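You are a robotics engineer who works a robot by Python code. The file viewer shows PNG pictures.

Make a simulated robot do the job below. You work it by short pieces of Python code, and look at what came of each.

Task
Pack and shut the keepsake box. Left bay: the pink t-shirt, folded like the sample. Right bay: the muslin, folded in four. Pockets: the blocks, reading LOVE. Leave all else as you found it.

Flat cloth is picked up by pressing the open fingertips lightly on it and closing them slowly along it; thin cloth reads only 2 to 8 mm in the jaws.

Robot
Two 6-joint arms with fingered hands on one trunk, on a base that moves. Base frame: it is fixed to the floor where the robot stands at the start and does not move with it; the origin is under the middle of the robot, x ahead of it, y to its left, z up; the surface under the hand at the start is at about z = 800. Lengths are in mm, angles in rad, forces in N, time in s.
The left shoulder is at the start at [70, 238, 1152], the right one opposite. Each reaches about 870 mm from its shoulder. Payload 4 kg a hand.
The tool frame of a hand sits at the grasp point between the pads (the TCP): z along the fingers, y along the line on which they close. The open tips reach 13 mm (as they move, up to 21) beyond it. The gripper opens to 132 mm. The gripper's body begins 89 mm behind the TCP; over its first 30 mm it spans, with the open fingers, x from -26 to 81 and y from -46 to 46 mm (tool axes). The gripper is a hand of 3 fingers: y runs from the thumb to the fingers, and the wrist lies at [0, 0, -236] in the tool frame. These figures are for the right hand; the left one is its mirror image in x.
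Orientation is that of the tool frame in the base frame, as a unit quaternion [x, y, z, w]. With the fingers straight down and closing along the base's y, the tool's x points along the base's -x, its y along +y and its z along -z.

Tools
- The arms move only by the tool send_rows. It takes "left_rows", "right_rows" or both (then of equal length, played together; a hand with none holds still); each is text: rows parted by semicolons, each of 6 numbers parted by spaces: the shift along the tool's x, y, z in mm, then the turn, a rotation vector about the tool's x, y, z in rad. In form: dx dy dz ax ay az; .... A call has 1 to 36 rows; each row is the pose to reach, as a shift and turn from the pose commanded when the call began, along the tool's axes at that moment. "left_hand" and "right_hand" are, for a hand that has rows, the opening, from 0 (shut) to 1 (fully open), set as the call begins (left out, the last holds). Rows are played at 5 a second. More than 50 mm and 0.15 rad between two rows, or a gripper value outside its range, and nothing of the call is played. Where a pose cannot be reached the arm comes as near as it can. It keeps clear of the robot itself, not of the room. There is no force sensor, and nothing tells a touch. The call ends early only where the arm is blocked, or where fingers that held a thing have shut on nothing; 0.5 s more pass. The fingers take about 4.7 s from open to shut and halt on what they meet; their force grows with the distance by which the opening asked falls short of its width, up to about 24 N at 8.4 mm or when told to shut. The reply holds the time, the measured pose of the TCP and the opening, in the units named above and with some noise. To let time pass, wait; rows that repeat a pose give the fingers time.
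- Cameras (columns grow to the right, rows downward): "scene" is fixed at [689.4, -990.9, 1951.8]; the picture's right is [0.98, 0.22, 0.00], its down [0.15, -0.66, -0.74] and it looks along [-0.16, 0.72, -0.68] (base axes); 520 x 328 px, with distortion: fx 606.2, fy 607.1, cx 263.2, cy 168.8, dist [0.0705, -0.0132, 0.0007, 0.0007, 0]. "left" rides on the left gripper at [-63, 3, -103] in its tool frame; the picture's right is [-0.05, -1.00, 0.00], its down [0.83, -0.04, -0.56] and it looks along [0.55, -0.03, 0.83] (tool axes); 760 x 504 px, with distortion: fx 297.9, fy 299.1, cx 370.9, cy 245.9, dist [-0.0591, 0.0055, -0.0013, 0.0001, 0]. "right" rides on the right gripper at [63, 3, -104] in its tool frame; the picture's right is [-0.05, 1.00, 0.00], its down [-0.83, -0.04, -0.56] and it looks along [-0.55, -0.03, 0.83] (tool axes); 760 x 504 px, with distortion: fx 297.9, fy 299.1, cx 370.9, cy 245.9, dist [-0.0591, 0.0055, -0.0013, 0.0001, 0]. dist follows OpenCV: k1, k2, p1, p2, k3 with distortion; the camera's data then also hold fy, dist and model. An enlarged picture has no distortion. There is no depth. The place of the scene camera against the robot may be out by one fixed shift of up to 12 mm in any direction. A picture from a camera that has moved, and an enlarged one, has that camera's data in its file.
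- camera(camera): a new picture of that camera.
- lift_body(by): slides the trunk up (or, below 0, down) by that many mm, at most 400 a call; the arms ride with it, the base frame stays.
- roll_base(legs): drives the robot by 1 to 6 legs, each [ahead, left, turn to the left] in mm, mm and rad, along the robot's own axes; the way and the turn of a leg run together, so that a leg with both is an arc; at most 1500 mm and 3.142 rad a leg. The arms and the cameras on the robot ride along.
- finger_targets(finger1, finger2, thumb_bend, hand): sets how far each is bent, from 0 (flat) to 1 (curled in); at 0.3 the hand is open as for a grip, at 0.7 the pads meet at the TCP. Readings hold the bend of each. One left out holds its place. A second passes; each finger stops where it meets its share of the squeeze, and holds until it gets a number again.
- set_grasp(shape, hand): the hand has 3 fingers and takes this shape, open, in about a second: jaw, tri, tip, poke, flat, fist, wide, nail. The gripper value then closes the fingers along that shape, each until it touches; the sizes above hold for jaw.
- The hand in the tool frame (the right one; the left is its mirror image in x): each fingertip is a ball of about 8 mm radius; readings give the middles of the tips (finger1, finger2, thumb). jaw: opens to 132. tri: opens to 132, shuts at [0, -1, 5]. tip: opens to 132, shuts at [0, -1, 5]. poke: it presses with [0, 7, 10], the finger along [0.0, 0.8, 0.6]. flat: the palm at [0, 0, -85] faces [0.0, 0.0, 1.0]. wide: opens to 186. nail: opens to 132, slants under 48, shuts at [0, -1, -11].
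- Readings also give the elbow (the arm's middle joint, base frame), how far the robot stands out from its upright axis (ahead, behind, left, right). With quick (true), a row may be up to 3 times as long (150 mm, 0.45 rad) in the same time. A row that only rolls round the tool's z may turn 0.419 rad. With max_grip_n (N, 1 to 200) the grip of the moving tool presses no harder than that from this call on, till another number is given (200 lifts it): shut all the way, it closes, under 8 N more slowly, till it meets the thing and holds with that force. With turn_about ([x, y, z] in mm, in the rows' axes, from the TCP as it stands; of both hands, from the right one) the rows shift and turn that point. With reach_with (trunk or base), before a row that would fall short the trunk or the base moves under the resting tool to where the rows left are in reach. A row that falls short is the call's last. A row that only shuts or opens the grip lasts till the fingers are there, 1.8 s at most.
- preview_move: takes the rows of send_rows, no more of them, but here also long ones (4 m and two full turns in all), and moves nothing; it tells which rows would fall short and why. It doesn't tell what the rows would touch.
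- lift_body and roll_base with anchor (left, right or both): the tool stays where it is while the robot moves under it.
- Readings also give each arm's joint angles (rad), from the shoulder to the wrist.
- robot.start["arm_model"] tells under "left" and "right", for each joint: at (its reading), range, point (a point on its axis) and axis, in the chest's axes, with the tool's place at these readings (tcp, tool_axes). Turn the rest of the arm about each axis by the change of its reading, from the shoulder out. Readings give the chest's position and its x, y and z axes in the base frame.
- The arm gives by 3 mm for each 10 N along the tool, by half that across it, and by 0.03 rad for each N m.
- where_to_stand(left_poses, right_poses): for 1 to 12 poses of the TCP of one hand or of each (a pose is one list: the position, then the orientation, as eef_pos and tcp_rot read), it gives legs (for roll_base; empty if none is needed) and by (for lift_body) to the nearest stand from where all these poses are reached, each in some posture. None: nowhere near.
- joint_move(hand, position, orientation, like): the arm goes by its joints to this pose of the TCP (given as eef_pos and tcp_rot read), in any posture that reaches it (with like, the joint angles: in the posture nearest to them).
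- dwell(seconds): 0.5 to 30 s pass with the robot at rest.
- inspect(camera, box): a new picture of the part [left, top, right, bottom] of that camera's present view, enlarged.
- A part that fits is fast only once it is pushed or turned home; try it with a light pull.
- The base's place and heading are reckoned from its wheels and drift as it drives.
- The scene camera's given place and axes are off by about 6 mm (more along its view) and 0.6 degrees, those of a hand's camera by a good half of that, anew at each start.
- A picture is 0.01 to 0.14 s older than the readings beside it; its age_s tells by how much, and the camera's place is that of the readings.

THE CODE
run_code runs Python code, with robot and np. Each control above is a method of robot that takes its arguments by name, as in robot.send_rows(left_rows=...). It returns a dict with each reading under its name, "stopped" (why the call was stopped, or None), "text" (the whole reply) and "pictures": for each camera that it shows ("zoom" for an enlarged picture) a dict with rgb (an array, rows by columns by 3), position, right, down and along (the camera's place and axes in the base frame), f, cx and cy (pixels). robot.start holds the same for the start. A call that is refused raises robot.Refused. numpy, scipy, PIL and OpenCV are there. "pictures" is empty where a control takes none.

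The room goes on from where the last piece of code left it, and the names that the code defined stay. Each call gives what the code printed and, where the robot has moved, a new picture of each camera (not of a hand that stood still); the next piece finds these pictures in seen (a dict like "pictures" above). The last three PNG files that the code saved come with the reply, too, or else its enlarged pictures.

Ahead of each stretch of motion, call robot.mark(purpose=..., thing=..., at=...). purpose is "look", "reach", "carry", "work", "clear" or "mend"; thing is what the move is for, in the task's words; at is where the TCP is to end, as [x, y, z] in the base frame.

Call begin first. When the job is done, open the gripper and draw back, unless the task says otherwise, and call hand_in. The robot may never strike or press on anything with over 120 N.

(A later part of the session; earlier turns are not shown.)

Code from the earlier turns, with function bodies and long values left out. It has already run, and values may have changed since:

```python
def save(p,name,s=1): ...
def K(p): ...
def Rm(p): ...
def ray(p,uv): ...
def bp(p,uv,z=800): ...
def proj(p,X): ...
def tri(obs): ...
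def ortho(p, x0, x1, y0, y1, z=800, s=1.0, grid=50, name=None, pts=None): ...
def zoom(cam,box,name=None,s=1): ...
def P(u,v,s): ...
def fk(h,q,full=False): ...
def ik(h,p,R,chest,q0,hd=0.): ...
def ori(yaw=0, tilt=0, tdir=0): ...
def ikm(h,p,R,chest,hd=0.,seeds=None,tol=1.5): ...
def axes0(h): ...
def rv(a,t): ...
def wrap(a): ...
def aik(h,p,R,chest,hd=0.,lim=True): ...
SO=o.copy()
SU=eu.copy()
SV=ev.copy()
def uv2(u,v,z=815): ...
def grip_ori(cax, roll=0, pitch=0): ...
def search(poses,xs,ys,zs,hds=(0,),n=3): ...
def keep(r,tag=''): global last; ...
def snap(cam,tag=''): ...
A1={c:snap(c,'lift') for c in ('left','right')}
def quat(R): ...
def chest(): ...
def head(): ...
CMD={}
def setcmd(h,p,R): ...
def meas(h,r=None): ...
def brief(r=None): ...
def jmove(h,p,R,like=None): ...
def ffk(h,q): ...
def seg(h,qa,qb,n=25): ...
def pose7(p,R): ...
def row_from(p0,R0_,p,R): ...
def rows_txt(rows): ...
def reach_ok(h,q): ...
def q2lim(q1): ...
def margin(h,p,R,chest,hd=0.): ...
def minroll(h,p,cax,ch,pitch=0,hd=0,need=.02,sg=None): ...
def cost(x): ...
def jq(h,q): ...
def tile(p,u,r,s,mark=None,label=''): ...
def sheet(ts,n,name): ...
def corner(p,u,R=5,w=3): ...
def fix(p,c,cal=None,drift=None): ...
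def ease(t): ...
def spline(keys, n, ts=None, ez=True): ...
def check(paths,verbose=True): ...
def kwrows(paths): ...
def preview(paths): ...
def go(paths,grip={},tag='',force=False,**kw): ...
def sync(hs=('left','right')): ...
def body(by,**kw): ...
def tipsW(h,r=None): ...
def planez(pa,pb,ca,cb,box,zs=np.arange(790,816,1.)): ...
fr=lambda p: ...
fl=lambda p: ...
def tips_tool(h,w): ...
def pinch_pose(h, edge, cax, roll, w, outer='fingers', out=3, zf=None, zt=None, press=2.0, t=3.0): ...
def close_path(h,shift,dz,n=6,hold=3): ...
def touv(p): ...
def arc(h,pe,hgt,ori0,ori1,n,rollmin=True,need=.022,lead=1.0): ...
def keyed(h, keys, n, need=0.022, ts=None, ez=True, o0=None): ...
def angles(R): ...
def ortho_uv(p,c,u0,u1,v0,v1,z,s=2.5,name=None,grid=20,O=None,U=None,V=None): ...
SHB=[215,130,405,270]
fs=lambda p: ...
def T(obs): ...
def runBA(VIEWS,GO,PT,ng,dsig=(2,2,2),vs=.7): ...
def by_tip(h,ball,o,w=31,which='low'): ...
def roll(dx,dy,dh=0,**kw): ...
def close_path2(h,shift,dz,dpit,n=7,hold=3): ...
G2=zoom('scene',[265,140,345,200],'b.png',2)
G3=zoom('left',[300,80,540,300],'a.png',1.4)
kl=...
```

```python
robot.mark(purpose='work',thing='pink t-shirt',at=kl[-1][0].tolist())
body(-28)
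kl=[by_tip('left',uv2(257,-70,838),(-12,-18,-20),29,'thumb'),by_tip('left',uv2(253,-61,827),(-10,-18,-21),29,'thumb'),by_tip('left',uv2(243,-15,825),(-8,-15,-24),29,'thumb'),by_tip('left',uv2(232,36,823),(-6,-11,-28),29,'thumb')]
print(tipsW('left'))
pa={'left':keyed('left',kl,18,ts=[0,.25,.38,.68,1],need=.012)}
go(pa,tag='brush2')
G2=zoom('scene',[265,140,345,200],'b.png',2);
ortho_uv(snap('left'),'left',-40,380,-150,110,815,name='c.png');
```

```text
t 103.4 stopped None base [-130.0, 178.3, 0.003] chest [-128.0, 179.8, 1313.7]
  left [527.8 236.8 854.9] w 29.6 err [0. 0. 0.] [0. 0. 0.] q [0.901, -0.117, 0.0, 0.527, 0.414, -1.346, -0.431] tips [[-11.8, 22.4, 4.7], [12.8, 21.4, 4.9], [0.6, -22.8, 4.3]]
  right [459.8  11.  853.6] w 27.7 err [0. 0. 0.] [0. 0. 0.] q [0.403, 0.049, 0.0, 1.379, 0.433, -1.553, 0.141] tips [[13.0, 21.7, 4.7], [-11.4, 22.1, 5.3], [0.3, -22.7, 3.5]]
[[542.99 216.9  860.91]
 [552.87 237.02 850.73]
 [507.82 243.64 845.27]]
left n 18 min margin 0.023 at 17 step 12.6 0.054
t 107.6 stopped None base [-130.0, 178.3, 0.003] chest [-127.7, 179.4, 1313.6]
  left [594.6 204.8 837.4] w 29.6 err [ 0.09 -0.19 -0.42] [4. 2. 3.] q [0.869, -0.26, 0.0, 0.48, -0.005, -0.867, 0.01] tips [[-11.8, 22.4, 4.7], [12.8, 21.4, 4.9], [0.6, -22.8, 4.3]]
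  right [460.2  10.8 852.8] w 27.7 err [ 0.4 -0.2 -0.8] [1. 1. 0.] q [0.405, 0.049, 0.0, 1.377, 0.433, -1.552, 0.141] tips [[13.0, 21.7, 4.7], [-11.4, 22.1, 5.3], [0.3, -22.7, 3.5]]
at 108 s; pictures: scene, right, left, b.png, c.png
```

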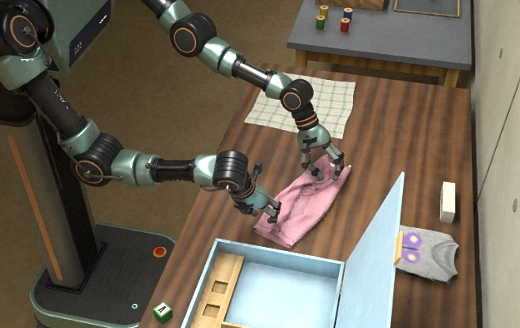

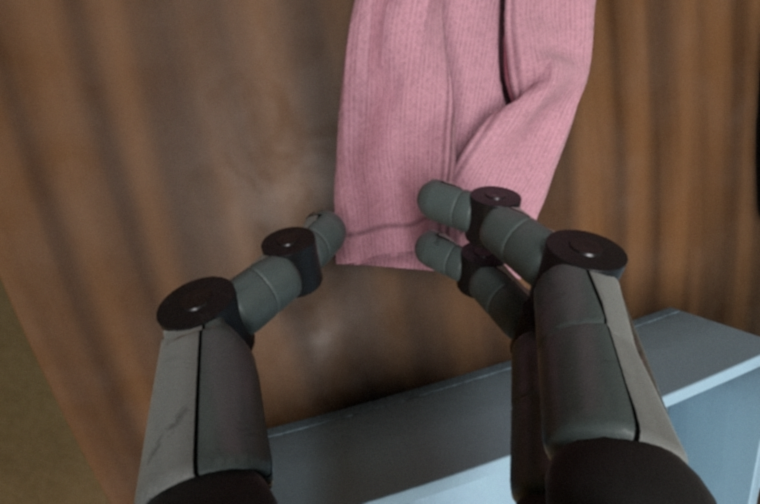

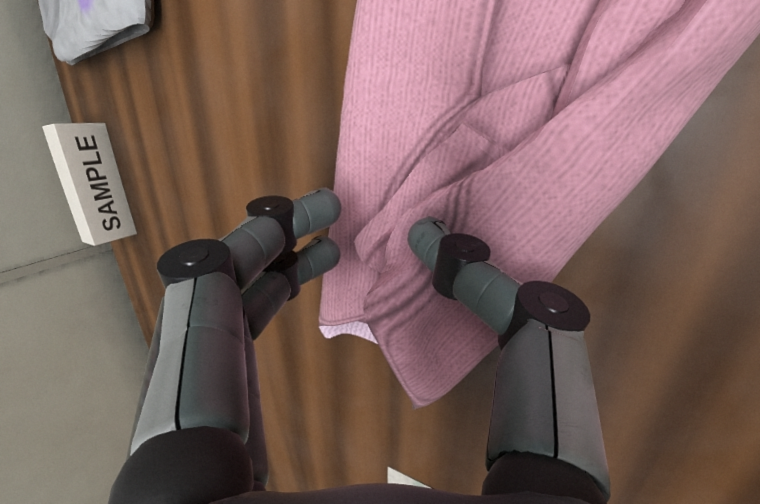

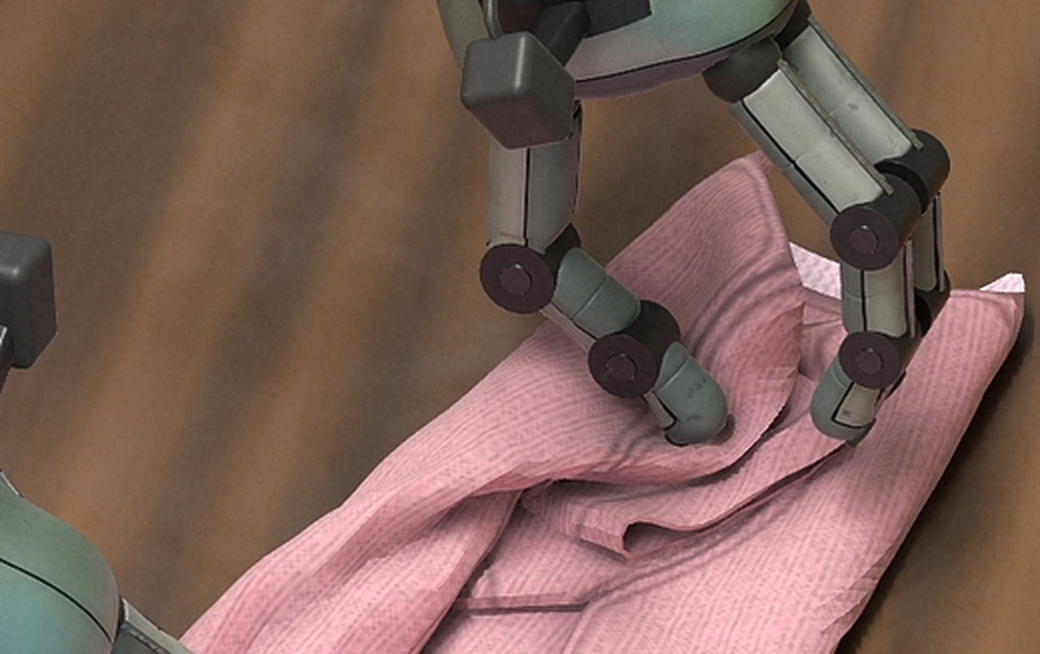

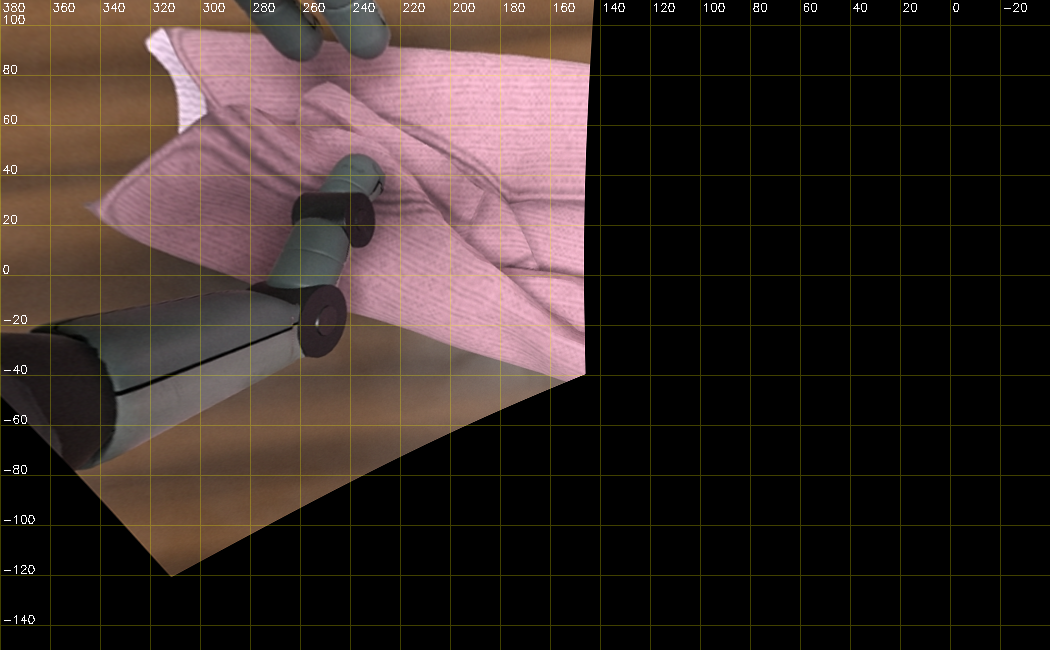

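```python
ortho_uv(zoom('scene',SHB),'scene',-40,380,-130,130,808,name='a.png');
zoom('scene',[240,150,360,255],'b.png',2); zoom('left',[280,60,600,420],'c.png',1.4); print(tipsW('left'),[touv(t) for t in tipsW('left')])
```

```text
[[614.12 190.22 845.74]
 [617.98 214.08 841.04]
 [576.55 206.47 822.91]] [array([221.89,  76.82]), array([246.06,  77.12]), array([232.43,  37.26])]
at 108 s; pictures: a.png, b.png, c.png
```

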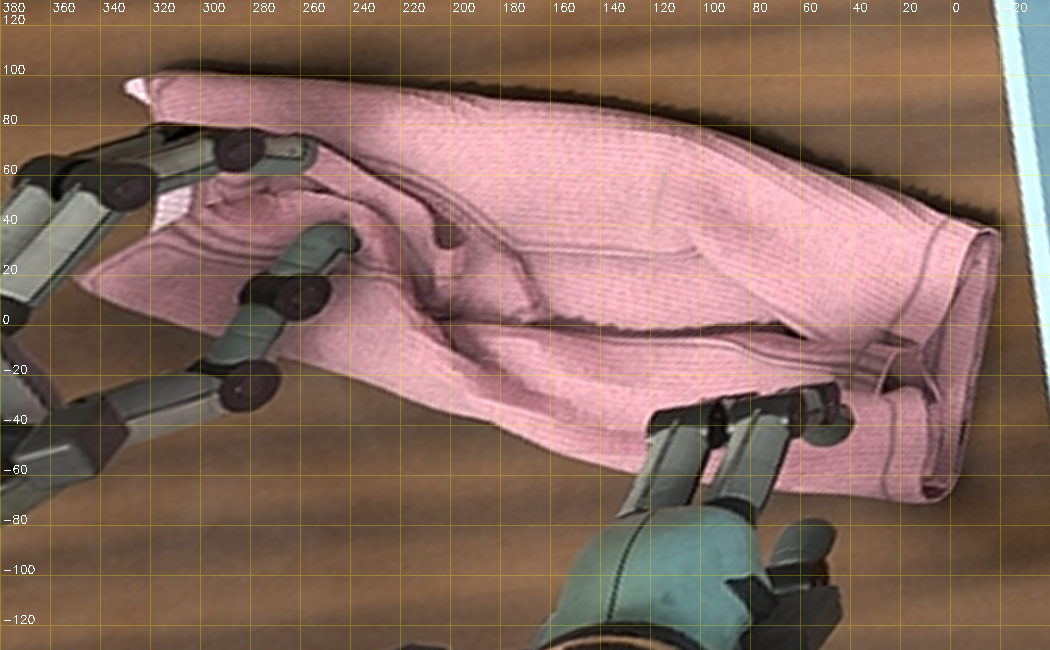

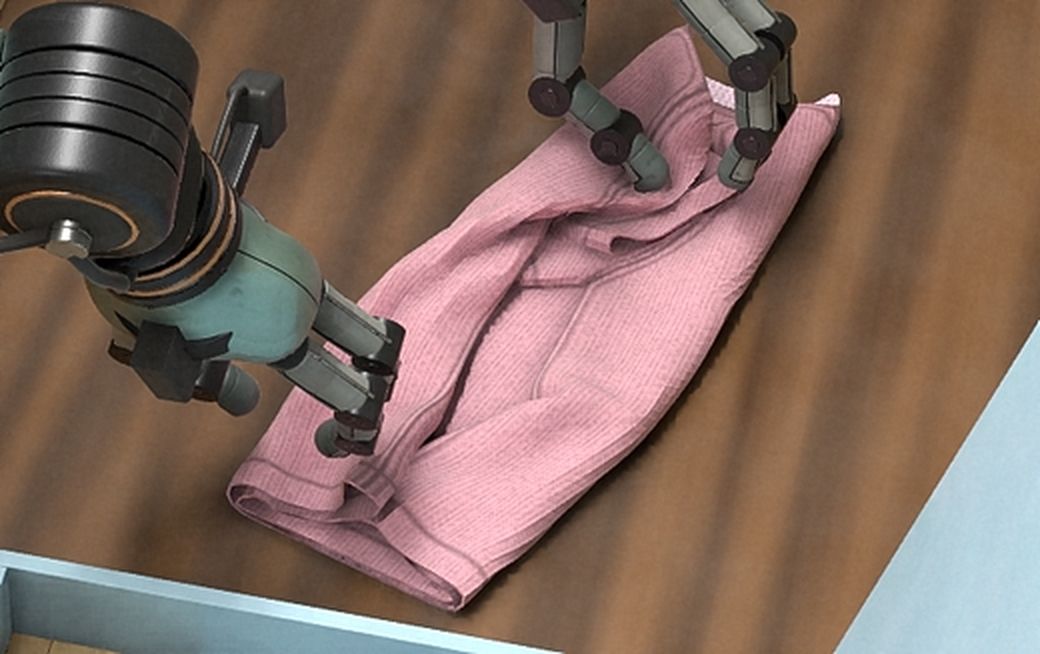

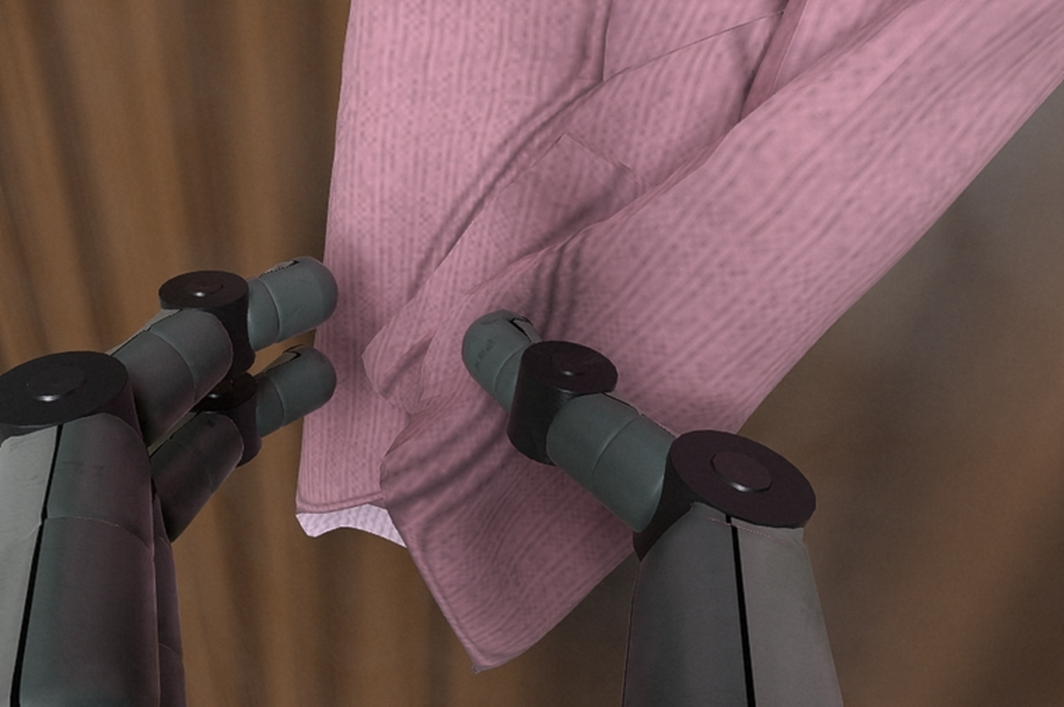

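```python
kl=[by_tip('left',uv2(241,-8,822.5),(-8,-14,-24),29,'thumb')]
pa={'left':keyed('left',kl,9,need=.012)}
robot.mark(purpose='mend',thing='pink t-shirt',at=kl[-1][0].tolist())
go(pa,tag='unbrush')
ortho_uv(zoom('scene',SHB),'scene',-40,380,-130,130,808,name='a.png');
zoom('scene',[240,150,360,255],'b.png',2);ortho_uv(snap('left'),'left',-40,380,-130,130,812,name='c.png');
```

```text
left n 9 min margin 0.034 at 7 step 6.5 0.015
t 109.9 stopped None base [-130.0, 178.3, 0.003] chest [-127.7, 179.5, 1313.6]
  left [553.1 219.9 835.8] w 29.6 err [-0.19  0.13 -0.1 ] [3. 2. 3.] q [0.674, -0.236, 0.0, 0.845, 0.079, -1.122, -0.099] tips [[-11.8, 22.4, 4.7], [12.8, 21.4, 4.9], [0.6, -22.8, 4.3]]
  right [460.3  10.8 852.7] w 27.7 err [ 0.5 -0.2 -0.9] [1. 1. 0.] q [0.405, 0.049, 0.0, 1.375, 0.433, -1.552, 0.14] tips [[13.0, 21.7, 4.7], [-11.4, 22.1, 5.3], [0.3, -22.7, 3.5]]
at 110 s; pictures: scene, left, a.png, b.png, c.png
```

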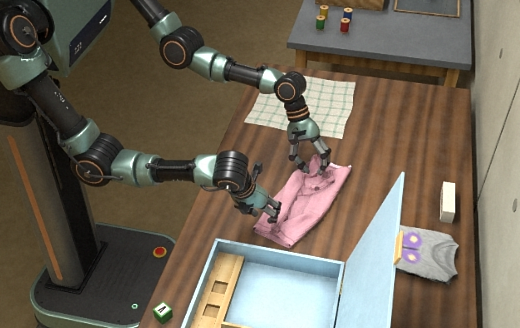

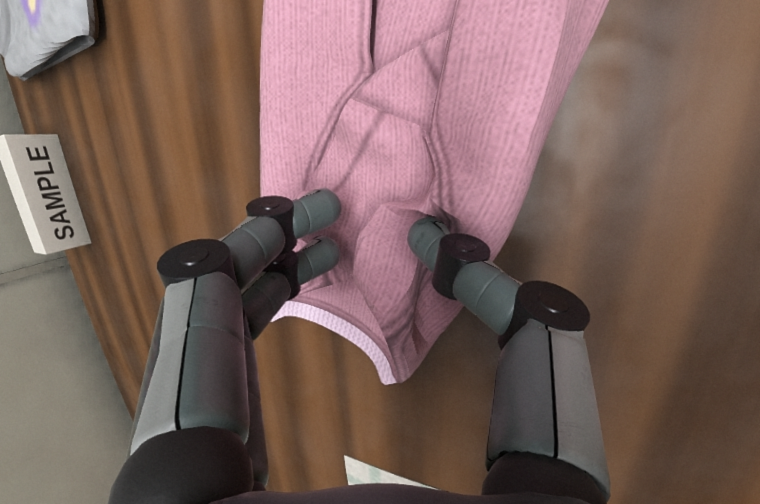

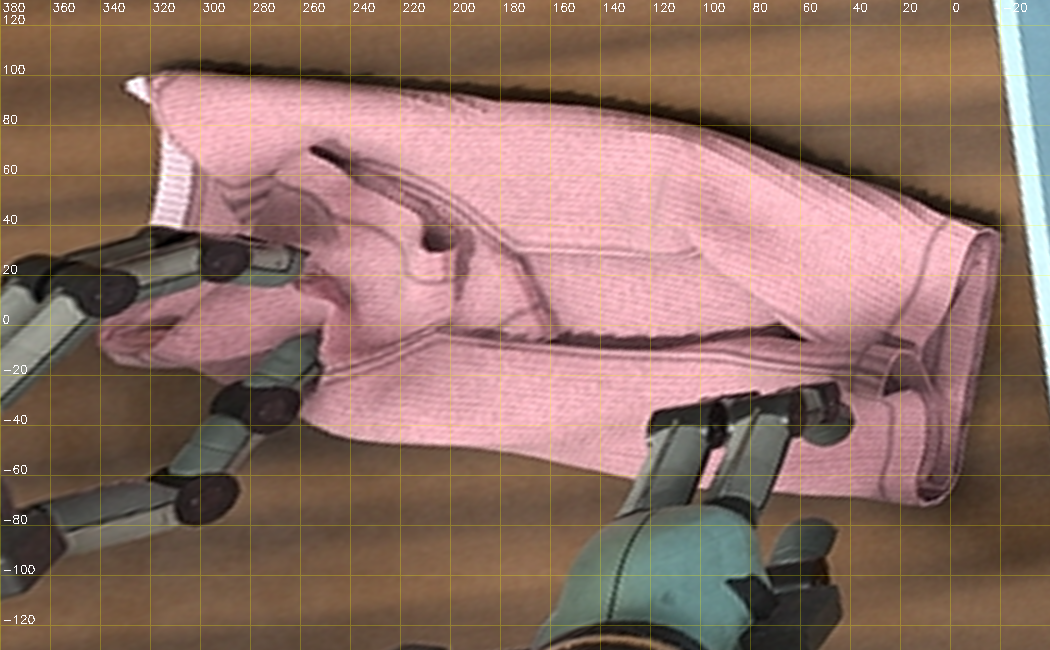

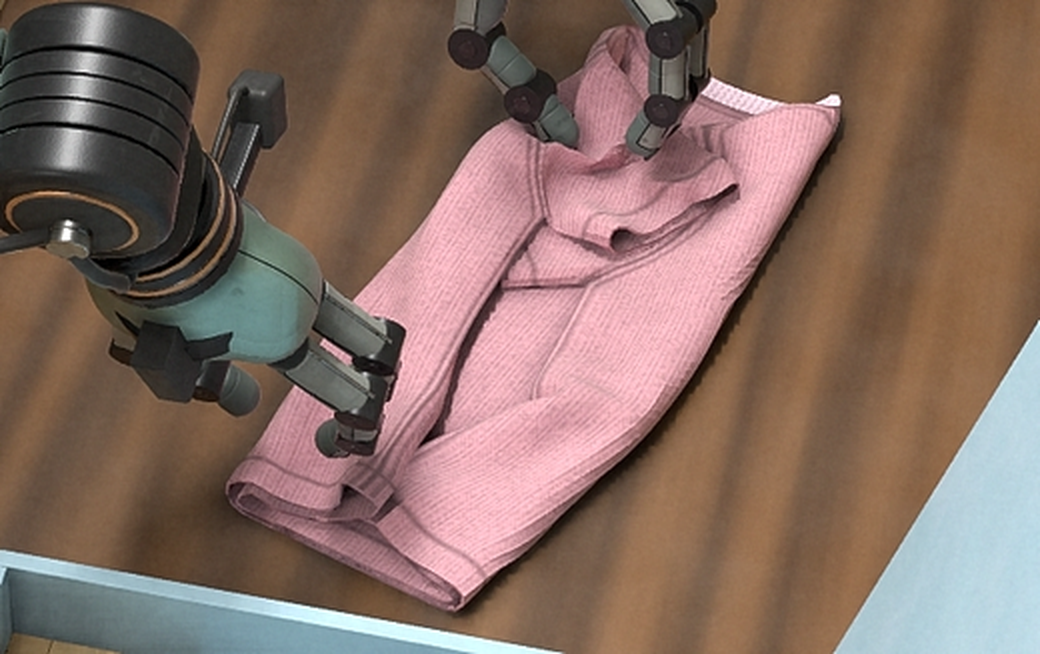

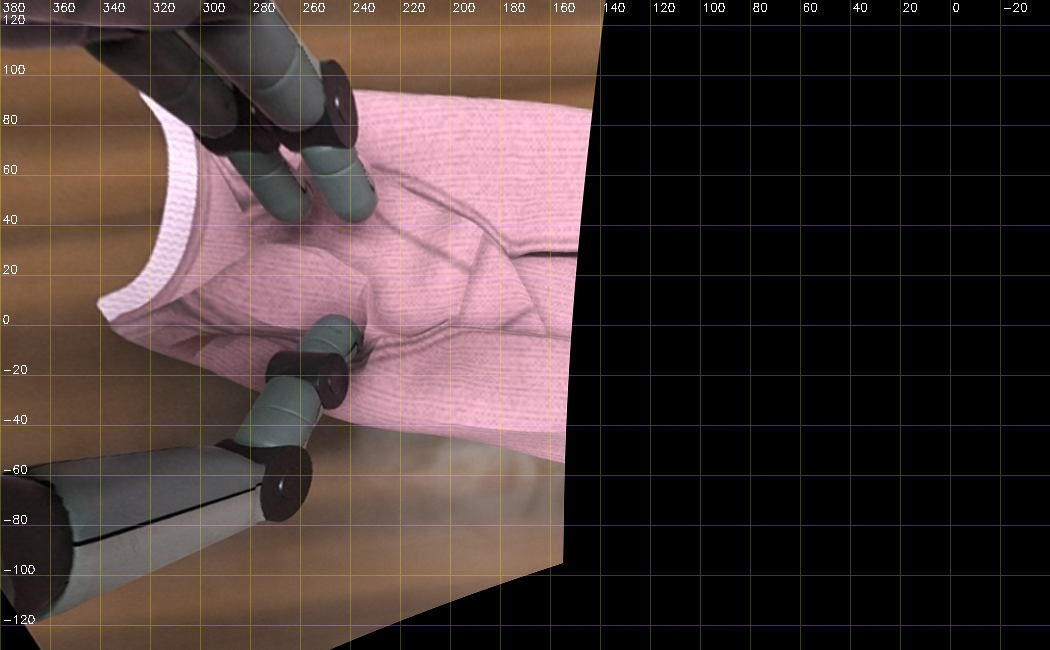

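```python
kl=[by_tip('left',uv2(249,-27,822),(-8,-16,-22),29,'thumb'),by_tip('left',uv2(251,-29,868),(-8,-20,-18),29,'thumb')]
pa={'left':keyed('left',kl,11,ts=[0,.45,1],need=.012)}
go(pa,tag='unbrush2')
ortho_uv(zoom('scene',SHB),'scene',-40,380,-130,130,808,name='a.png');
H1=zoom('scene',[280,140,360,205],'b.png',2);ortho_uv(snap('left'),'left',-40,380,-130,130,812,name='c.png');
```

```text
left n 11 min margin 0.032 at 1 step 10.2 0.02
t 112.5 stopped None base [-130.0, 178.3, 0.003] chest [-127.8, 179.6, 1313.6]
  left [534.9 233.3 879. ] w 29.6 err [-0.46  0.32 -0.08] [ 6. -1.  0.] q [0.679, -0.187, 0.0, 0.993, 0.215, -1.388, -0.108] tips [[-11.8, 22.4, 4.7], [12.8, 21.4, 4.9], [0.6, -22.8, 4.3]]
  right [460.2  10.8 852.8] w 27.7 err [ 0.4 -0.2 -0.8] [1. 1. 0.] q [0.405, 0.049, 0.0, 1.375, 0.433, -1.552, 0.14] tips [[13.0, 21.7, 4.7], [-11.4, 22.1, 5.3], [0.3, -22.7, 3.5]]
at 113 s; pictures: scene, left, a.png, b.png, c.png
```

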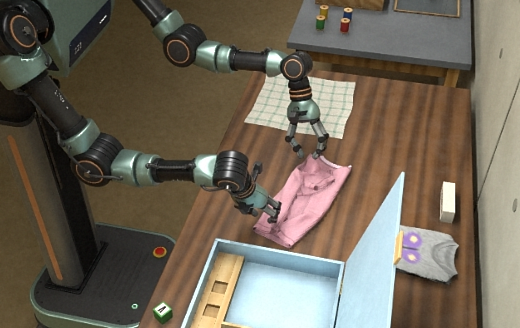

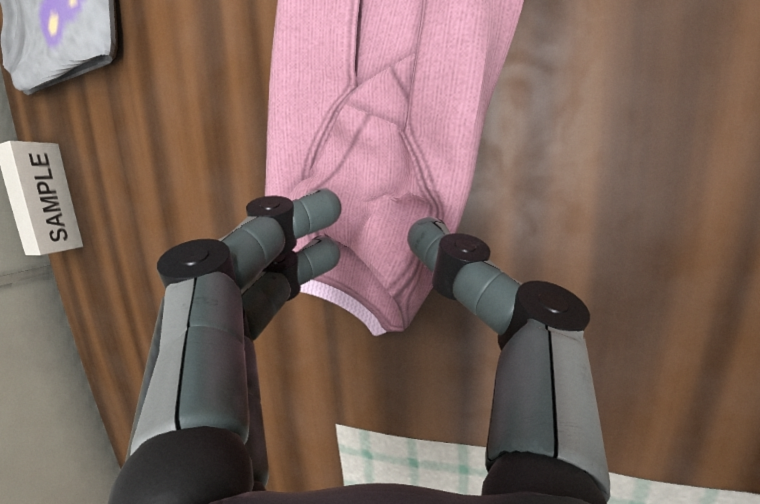

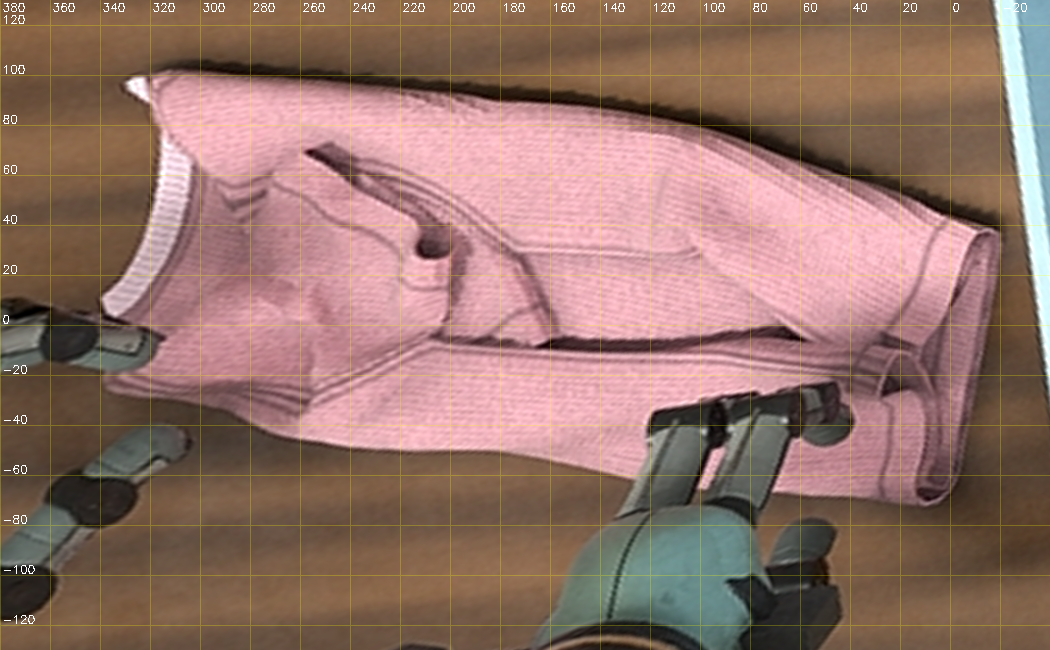

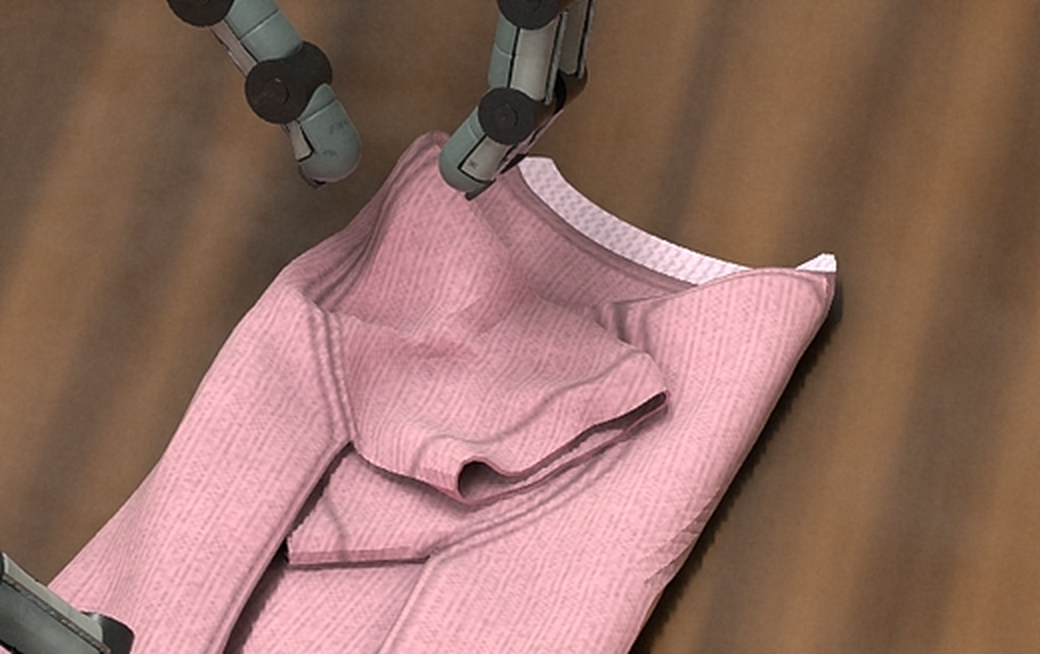

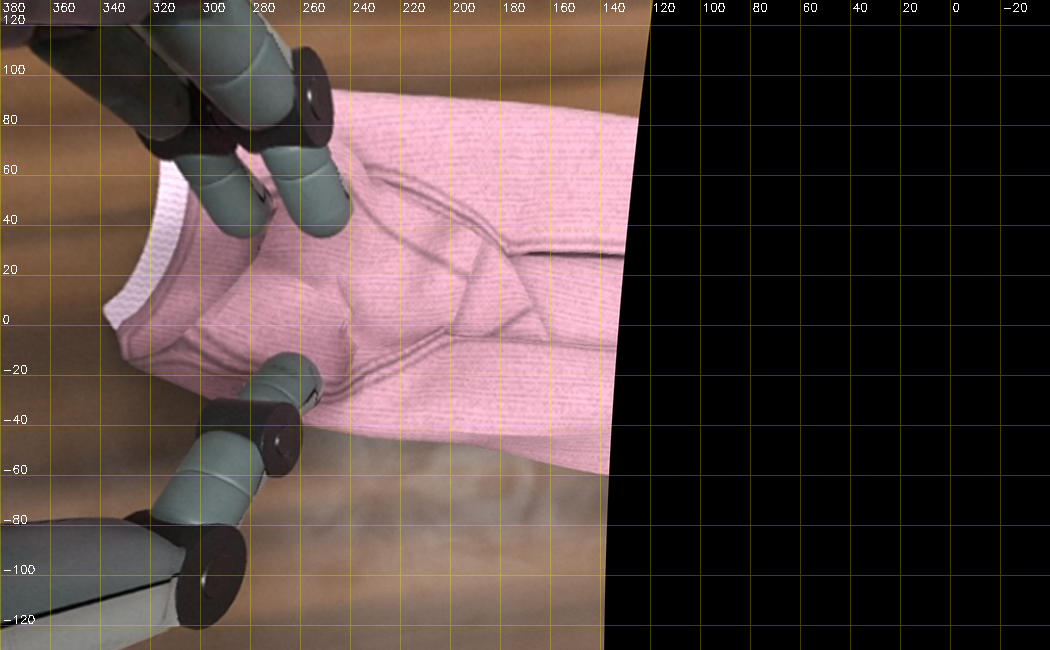

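```python
OLD=(SO.copy(),SU.copy(),SV.copy())
a=uv2(-10,-17);b=uv2(322,50)
SO=a.copy();SU=(b-a)/np.linalg.norm(b-a);SV=np.array([SU[1],-SU[0],0]);CU=np.degrees(np.arctan2(SU[1],SU[0]));print(SO,SU,CU)
c3=CU-180
poses=[('right',uv2(305,0,818),grip_ori(c3,0,-8)),('right',uv2(305,0,880),grip_ori(c3,0,-8)),('right',uv2(170,0,950),grip_ori(c3,0,0)),('right',uv2(60,0,850),grip_ori(c3,0,15)),('right',uv2(-20,0,850),grip_ori(c3,0,-15)),('right',uv2(150,0,825),grip_ori(c3,0,-15))]
print(search(poses,range(40,181,20),range(420,561,20),range(1340,1481,20),n=6))
ortho_uv(zoom('scene',SHB),'scene',-40,380,-110,110,808,name='a.png');
```

```text
[487.16 -25.32 815.  ] [0.34 0.94 0.  ] 70.11796002691345
[(0.24, 180, 560, 1420, 0), (0.236, 160, 560, 1420, 0), (0.235, 180, 560, 1440, 0), (0.232, 160, 560, 1440, 0), (0.232, 140, 560, 1420, 0), (0.232, 120, 560, 1400, 0)]
at 113 s; pictures: a.png
```

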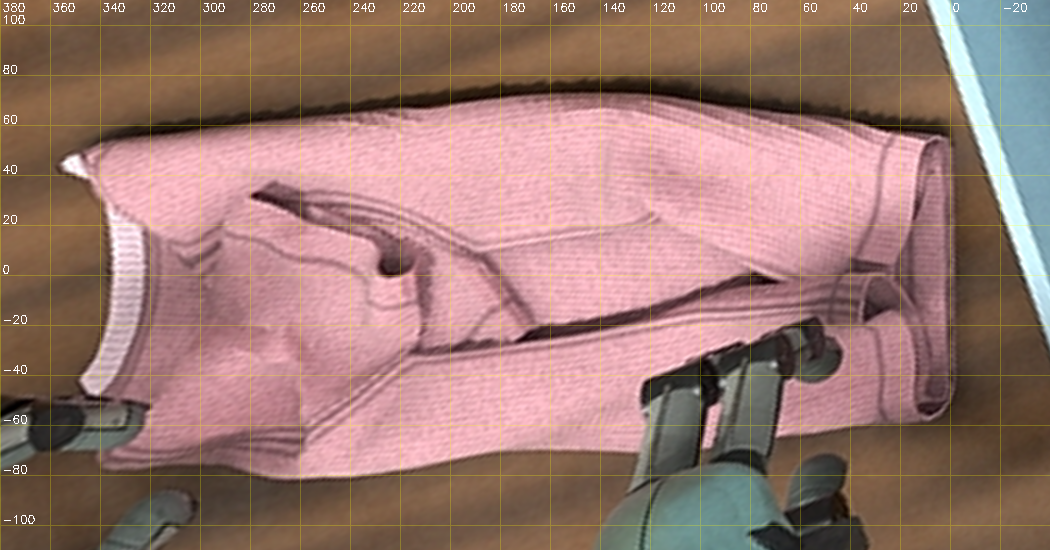

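```python
pb=fl(A1['left']); pb['position']=pb['position']+[-132.5,178.7,0]
Xb,e=tri([(fs(snap('scene')),(159,252)),(pb,(419,118))]); print('button',Xb-[-130,178.3,0],e)
print('front edge',bp(fr(A1['right']),(495,9),Xb[2]-20),bp(fr(A1['right']),(445,6),Xb[2]-20),bp(fr(A1['right']),(548,3),Xb[2]-20))
print('table corners',bp(fl(A1['left']),(186,97),801),bp(fr(A1['right']),(316,19),801))
for ch in ((60,480,1380),(60,480,1400),(80,480,1400),(60,500,1400)): print(ch,[margin(h,p,R,ch)[0] for h,p,R in poses])
```

```text
button [141.04 118.32 248.84] [1.273510670633802, 1.2735106706337613]
front edge [214.7  -22.1  228.84] [ 200.07 -204.87  228.84] [200.27 170.57 228.84]
table corners [267.47 763.02 801.  ] [ 259.88 -589.42  801.  ]
(60, 480, 1380) [0.105, 0.087, 0.068, 0.289, 0.304, 0.28]
(60, 480, 1400) [0.113, 0.092, 0.122, 0.268, 0.284, 0.257]
(80, 480, 1400) [0.088, 0.068, 0.112, 0.291, 0.307, 0.286]
(60, 500, 1400) [0.15, 0.135, 0.144, 0.249, 0.268, 0.252]
at 113 s; pictures: none, as the robot has not moved
```

```python
robot.mark(purpose='reach',thing='pink t-shirt',at=uv2(305,-5,885).tolist())
body(84)
roll(180,302)
pa={'right':keyed('right',[(uv2(305,-5,890),(c3,0,-6))],17)}
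go(pa,{'right':56},tag='pre collar')
ortho_uv(snap('right'),'right',100,400,-110,110,810,3.2,name='a.png');
ortho_uv(zoom('scene',SHB),'scene',-40,380,-110,110,808,name='b.png');
```

```text
t 114.1 stopped None base [-130.1, 178.4, 0.003] chest [-127.3, 179.6, 1397.7]
  left [534.9 232.8 961.7] w 29.6 err [0. 0. 0.] [0. 0. 0.] q [0.681, -0.187, 0.0, 0.988, 0.215, -1.384, -0.108] tips [[-11.8, 22.4, 4.7], [12.8, 21.4, 4.9], [0.6, -22.8, 4.3]]
  right [460.4  10.7 935.6] w 27.7 err [0. 0. 0.] [0. 0. 0.] q [0.405, 0.049, 0.0, 1.374, 0.433, -1.548, 0.14] tips [[13.0, 21.7, 4.7], [-11.4, 22.1, 5.3], [0.3, -22.7, 3.5]]
t 117.0 stopped None base [52.3, 483.2, 0.003] chest [54.3, 481.4, 1397.6]
  left [717.1 535.7 962.8] w 29.6 err [0. 0. 0.] [0. 0. 0.] q [0.684, -0.185, 0.0, 0.986, 0.216, -1.388, -0.108] tips [[-11.8, 22.4, 4.7], [12.8, 21.4, 4.9], [0.6, -22.8, 4.3]]
  right [642.5 313.3 936.7] w 27.7 err [0. 0. 0.] [0. 0. 0.] q [0.405, 0.049, 0.0, 1.375, 0.433, -1.55, 0.14] tips [[13.0, 21.7, 4.7], [-11.4, 22.1, 5.3], [0.3, -22.7, 3.5]]
right n 17 min margin 0.036 at 9 step 7.0 0.148
t 120.9 stopped None base [52.3, 483.2, 0.003] chest [54.3, 481.4, 1397.7]
  left [717.  535.5 962.8] w 29.6 err [-0.1 -0.2  0. ] [0. 0. 0.] q [0.684, -0.187, 0.0, 0.986, 0.216, -1.388, -0.108] tips [[-11.8, 22.4, 4.7], [12.8, 21.4, 4.9], [0.6, -22.8, 4.3]]
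  right [586.1 262.7 890.2] w 55.4 err [-0.08 -0.5   0.2 ] [-6.  5.  0.] q [0.412, -0.098, 0.0, 1.283, -0.195, -1.733, 1.932] tips [[12.1, 35.9, 5.1], [-11.8, 35.8, 5.2], [-0.2, -37.2, 4.5]]
at 121 s; pictures: scene, right, left, a.png, b.png
```

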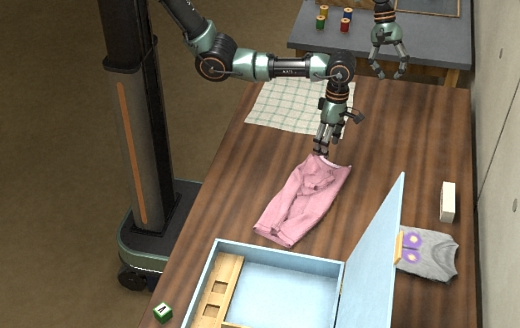

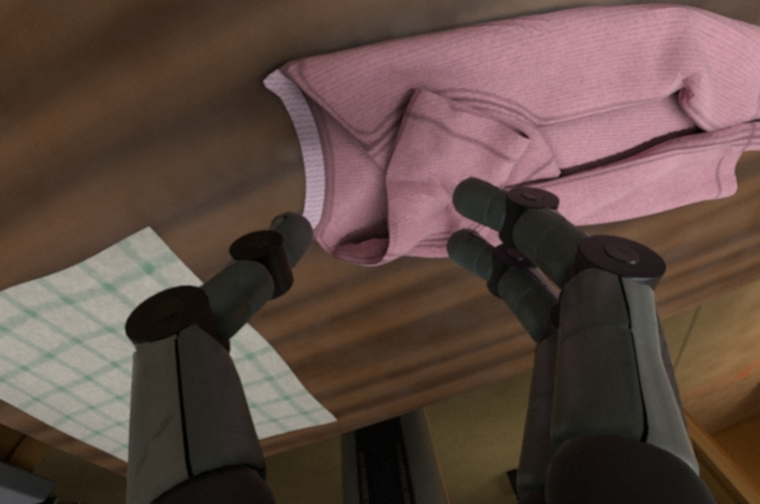

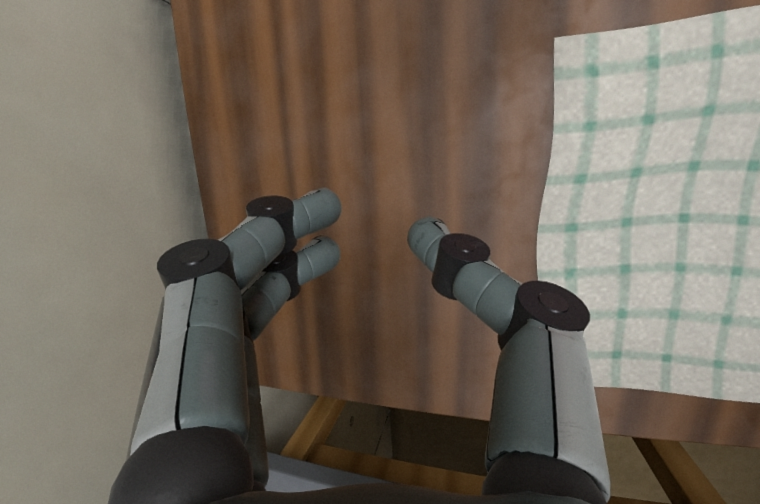

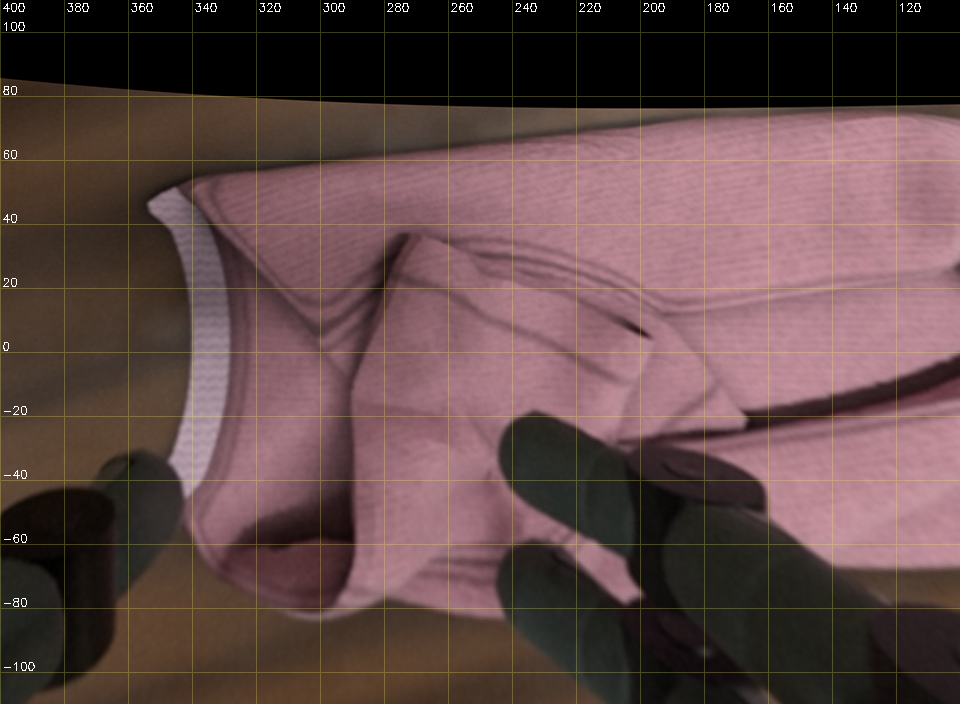

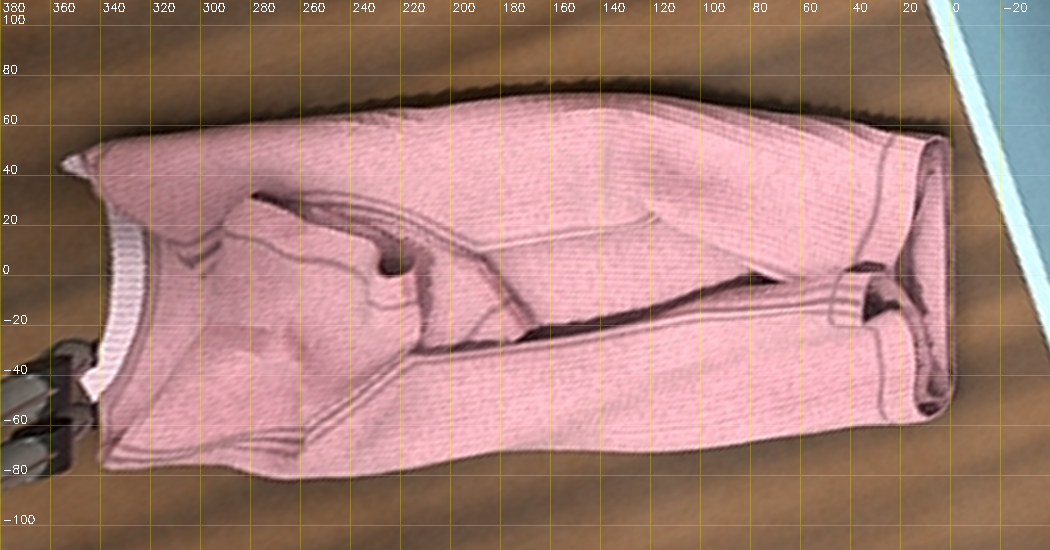

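```python
TZ=801.3
pR,RR,aR=pinch_pose('right',uv2(338,-5),c3,0,55.5,outer='thumb',out=6,press=1.5,t=7); print(pR,touv(pR),aR,margin('right',pR,RR,chest(),head()))
pa={'right':keyed('right',[(pR+[0,0,14],(c3,0,aR)),(pR,(c3,0,aR))],11,ts=[0,.68,1],need=None)}
robot.mark(purpose='reach',thing='pink t-shirt',at=pR.tolist())
go(pa,tag='touch collar'); print(tipsW('right'),[touv(t) for t in tipsW('right')])
zoom('scene',[280,135,360,200],'b.png',2);
```

```text
[587.   265.46 815.85] [307.4  -5. ] -6.09999999999966 (0.122, array([ 0.44, -0.08,  0.  ,  0.99, -0.18, -1.48,  1.98]))
right n 11 min margin 0.106 at 0 step 10.4 0.0
t 123.6 stopped None base [52.3, 483.2, 0.003] chest [53.4, 481.7, 1397.7]
  left [716.5 535.5 962.9] w 29.6 err [-0.6 -0.2  0.1] [0. 0. 0.] q [0.684, -0.187, 0.0, 0.984, 0.216, -1.386, -0.108] tips [[-11.8, 22.4, 4.7], [12.8, 21.4, 4.9], [0.6, -22.8, 4.3]]
  right [587.7 265.9 817.9] w 55.0 err [0.7  0.44 2.05] [ 1. -0.  1.] q [0.445, -0.087, 0.0, 1.004, -0.176, -1.487, 1.976] tips [[12.1, 35.9, 5.1], [-11.8, 35.8, 5.2], [0.3, -35.5, 4.3]]
[[586.79 227.71 816.61]
 [564.34 235.9  816.5 ]
 [599.81 298.58 809.88]] [array([271.83,   7.64]), array([271.89, -16.26]), array([342.9 ,  -4.22])]
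at 124 s; pictures: scene, right, b.png
```

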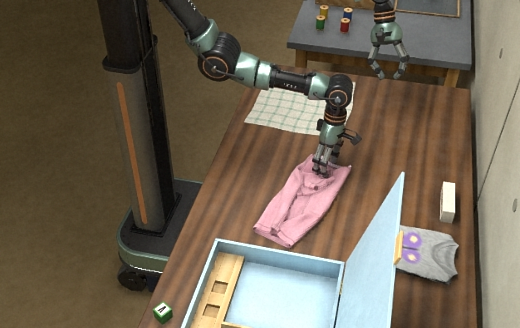

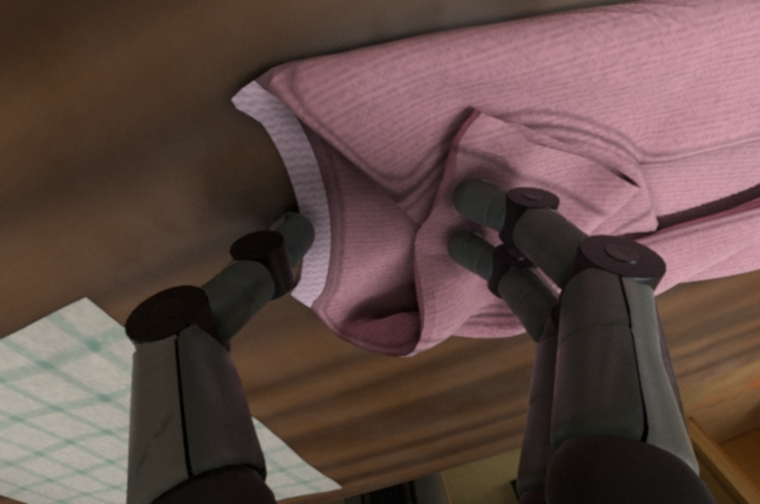

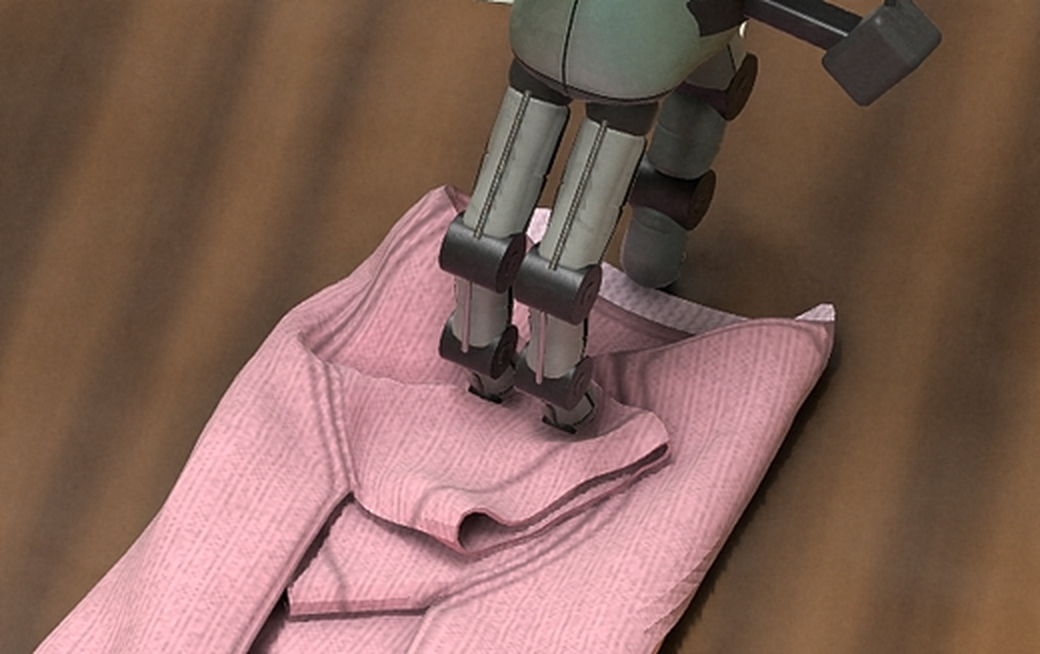

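```python
robot.mark(purpose='work',thing='pink t-shirt',at=uv2(280,-5,816).tolist())
go({'right':close_path2('right',26,-.8,-10,n=10)},{'right':0},'close collar',force=True)
print(tipsW('right'),touv(CMD['right'][0]))
zoom('right',[270,110,490,330],'a.png',1.3);zoom('scene',[280,135,360,200],'b.png',2);
```

```text
right n 13 min margin 0.11 at 9 step 2.6 0.033
t 126.6 stopped None base [52.3, 483.2, 0.003] chest [53.3, 482.2, 1397.7]
  left [716.7 535.9 962.9] w 29.6 err [-0.4  0.2  0.1] [0. 0. 0.] q [0.686, -0.185, 0.0, 0.983, 0.216, -1.386, -0.108] tips [[-11.8, 22.4, 4.7], [12.8, 21.4, 4.9], [0.6, -22.8, 4.3]]
  right [579.4 241.9 818.2] w 0.0 err [1.24 0.9  3.15] [ 3. -3. -2.] q [0.478, -0.108, 0.0, 0.922, -0.353, -1.517, 2.016] tips [[11.7, 6.4, 5.5], [-12.1, 4.9, 5.8], [0.0, -13.2, 3.5]]
[[587.78 230.7  814.68]
 [565.88 240.12 813.94]
 [583.43 252.93 811.23]] [281.4  -5. ]
at 127 s; pictures: scene, right, a.png, b.png
```

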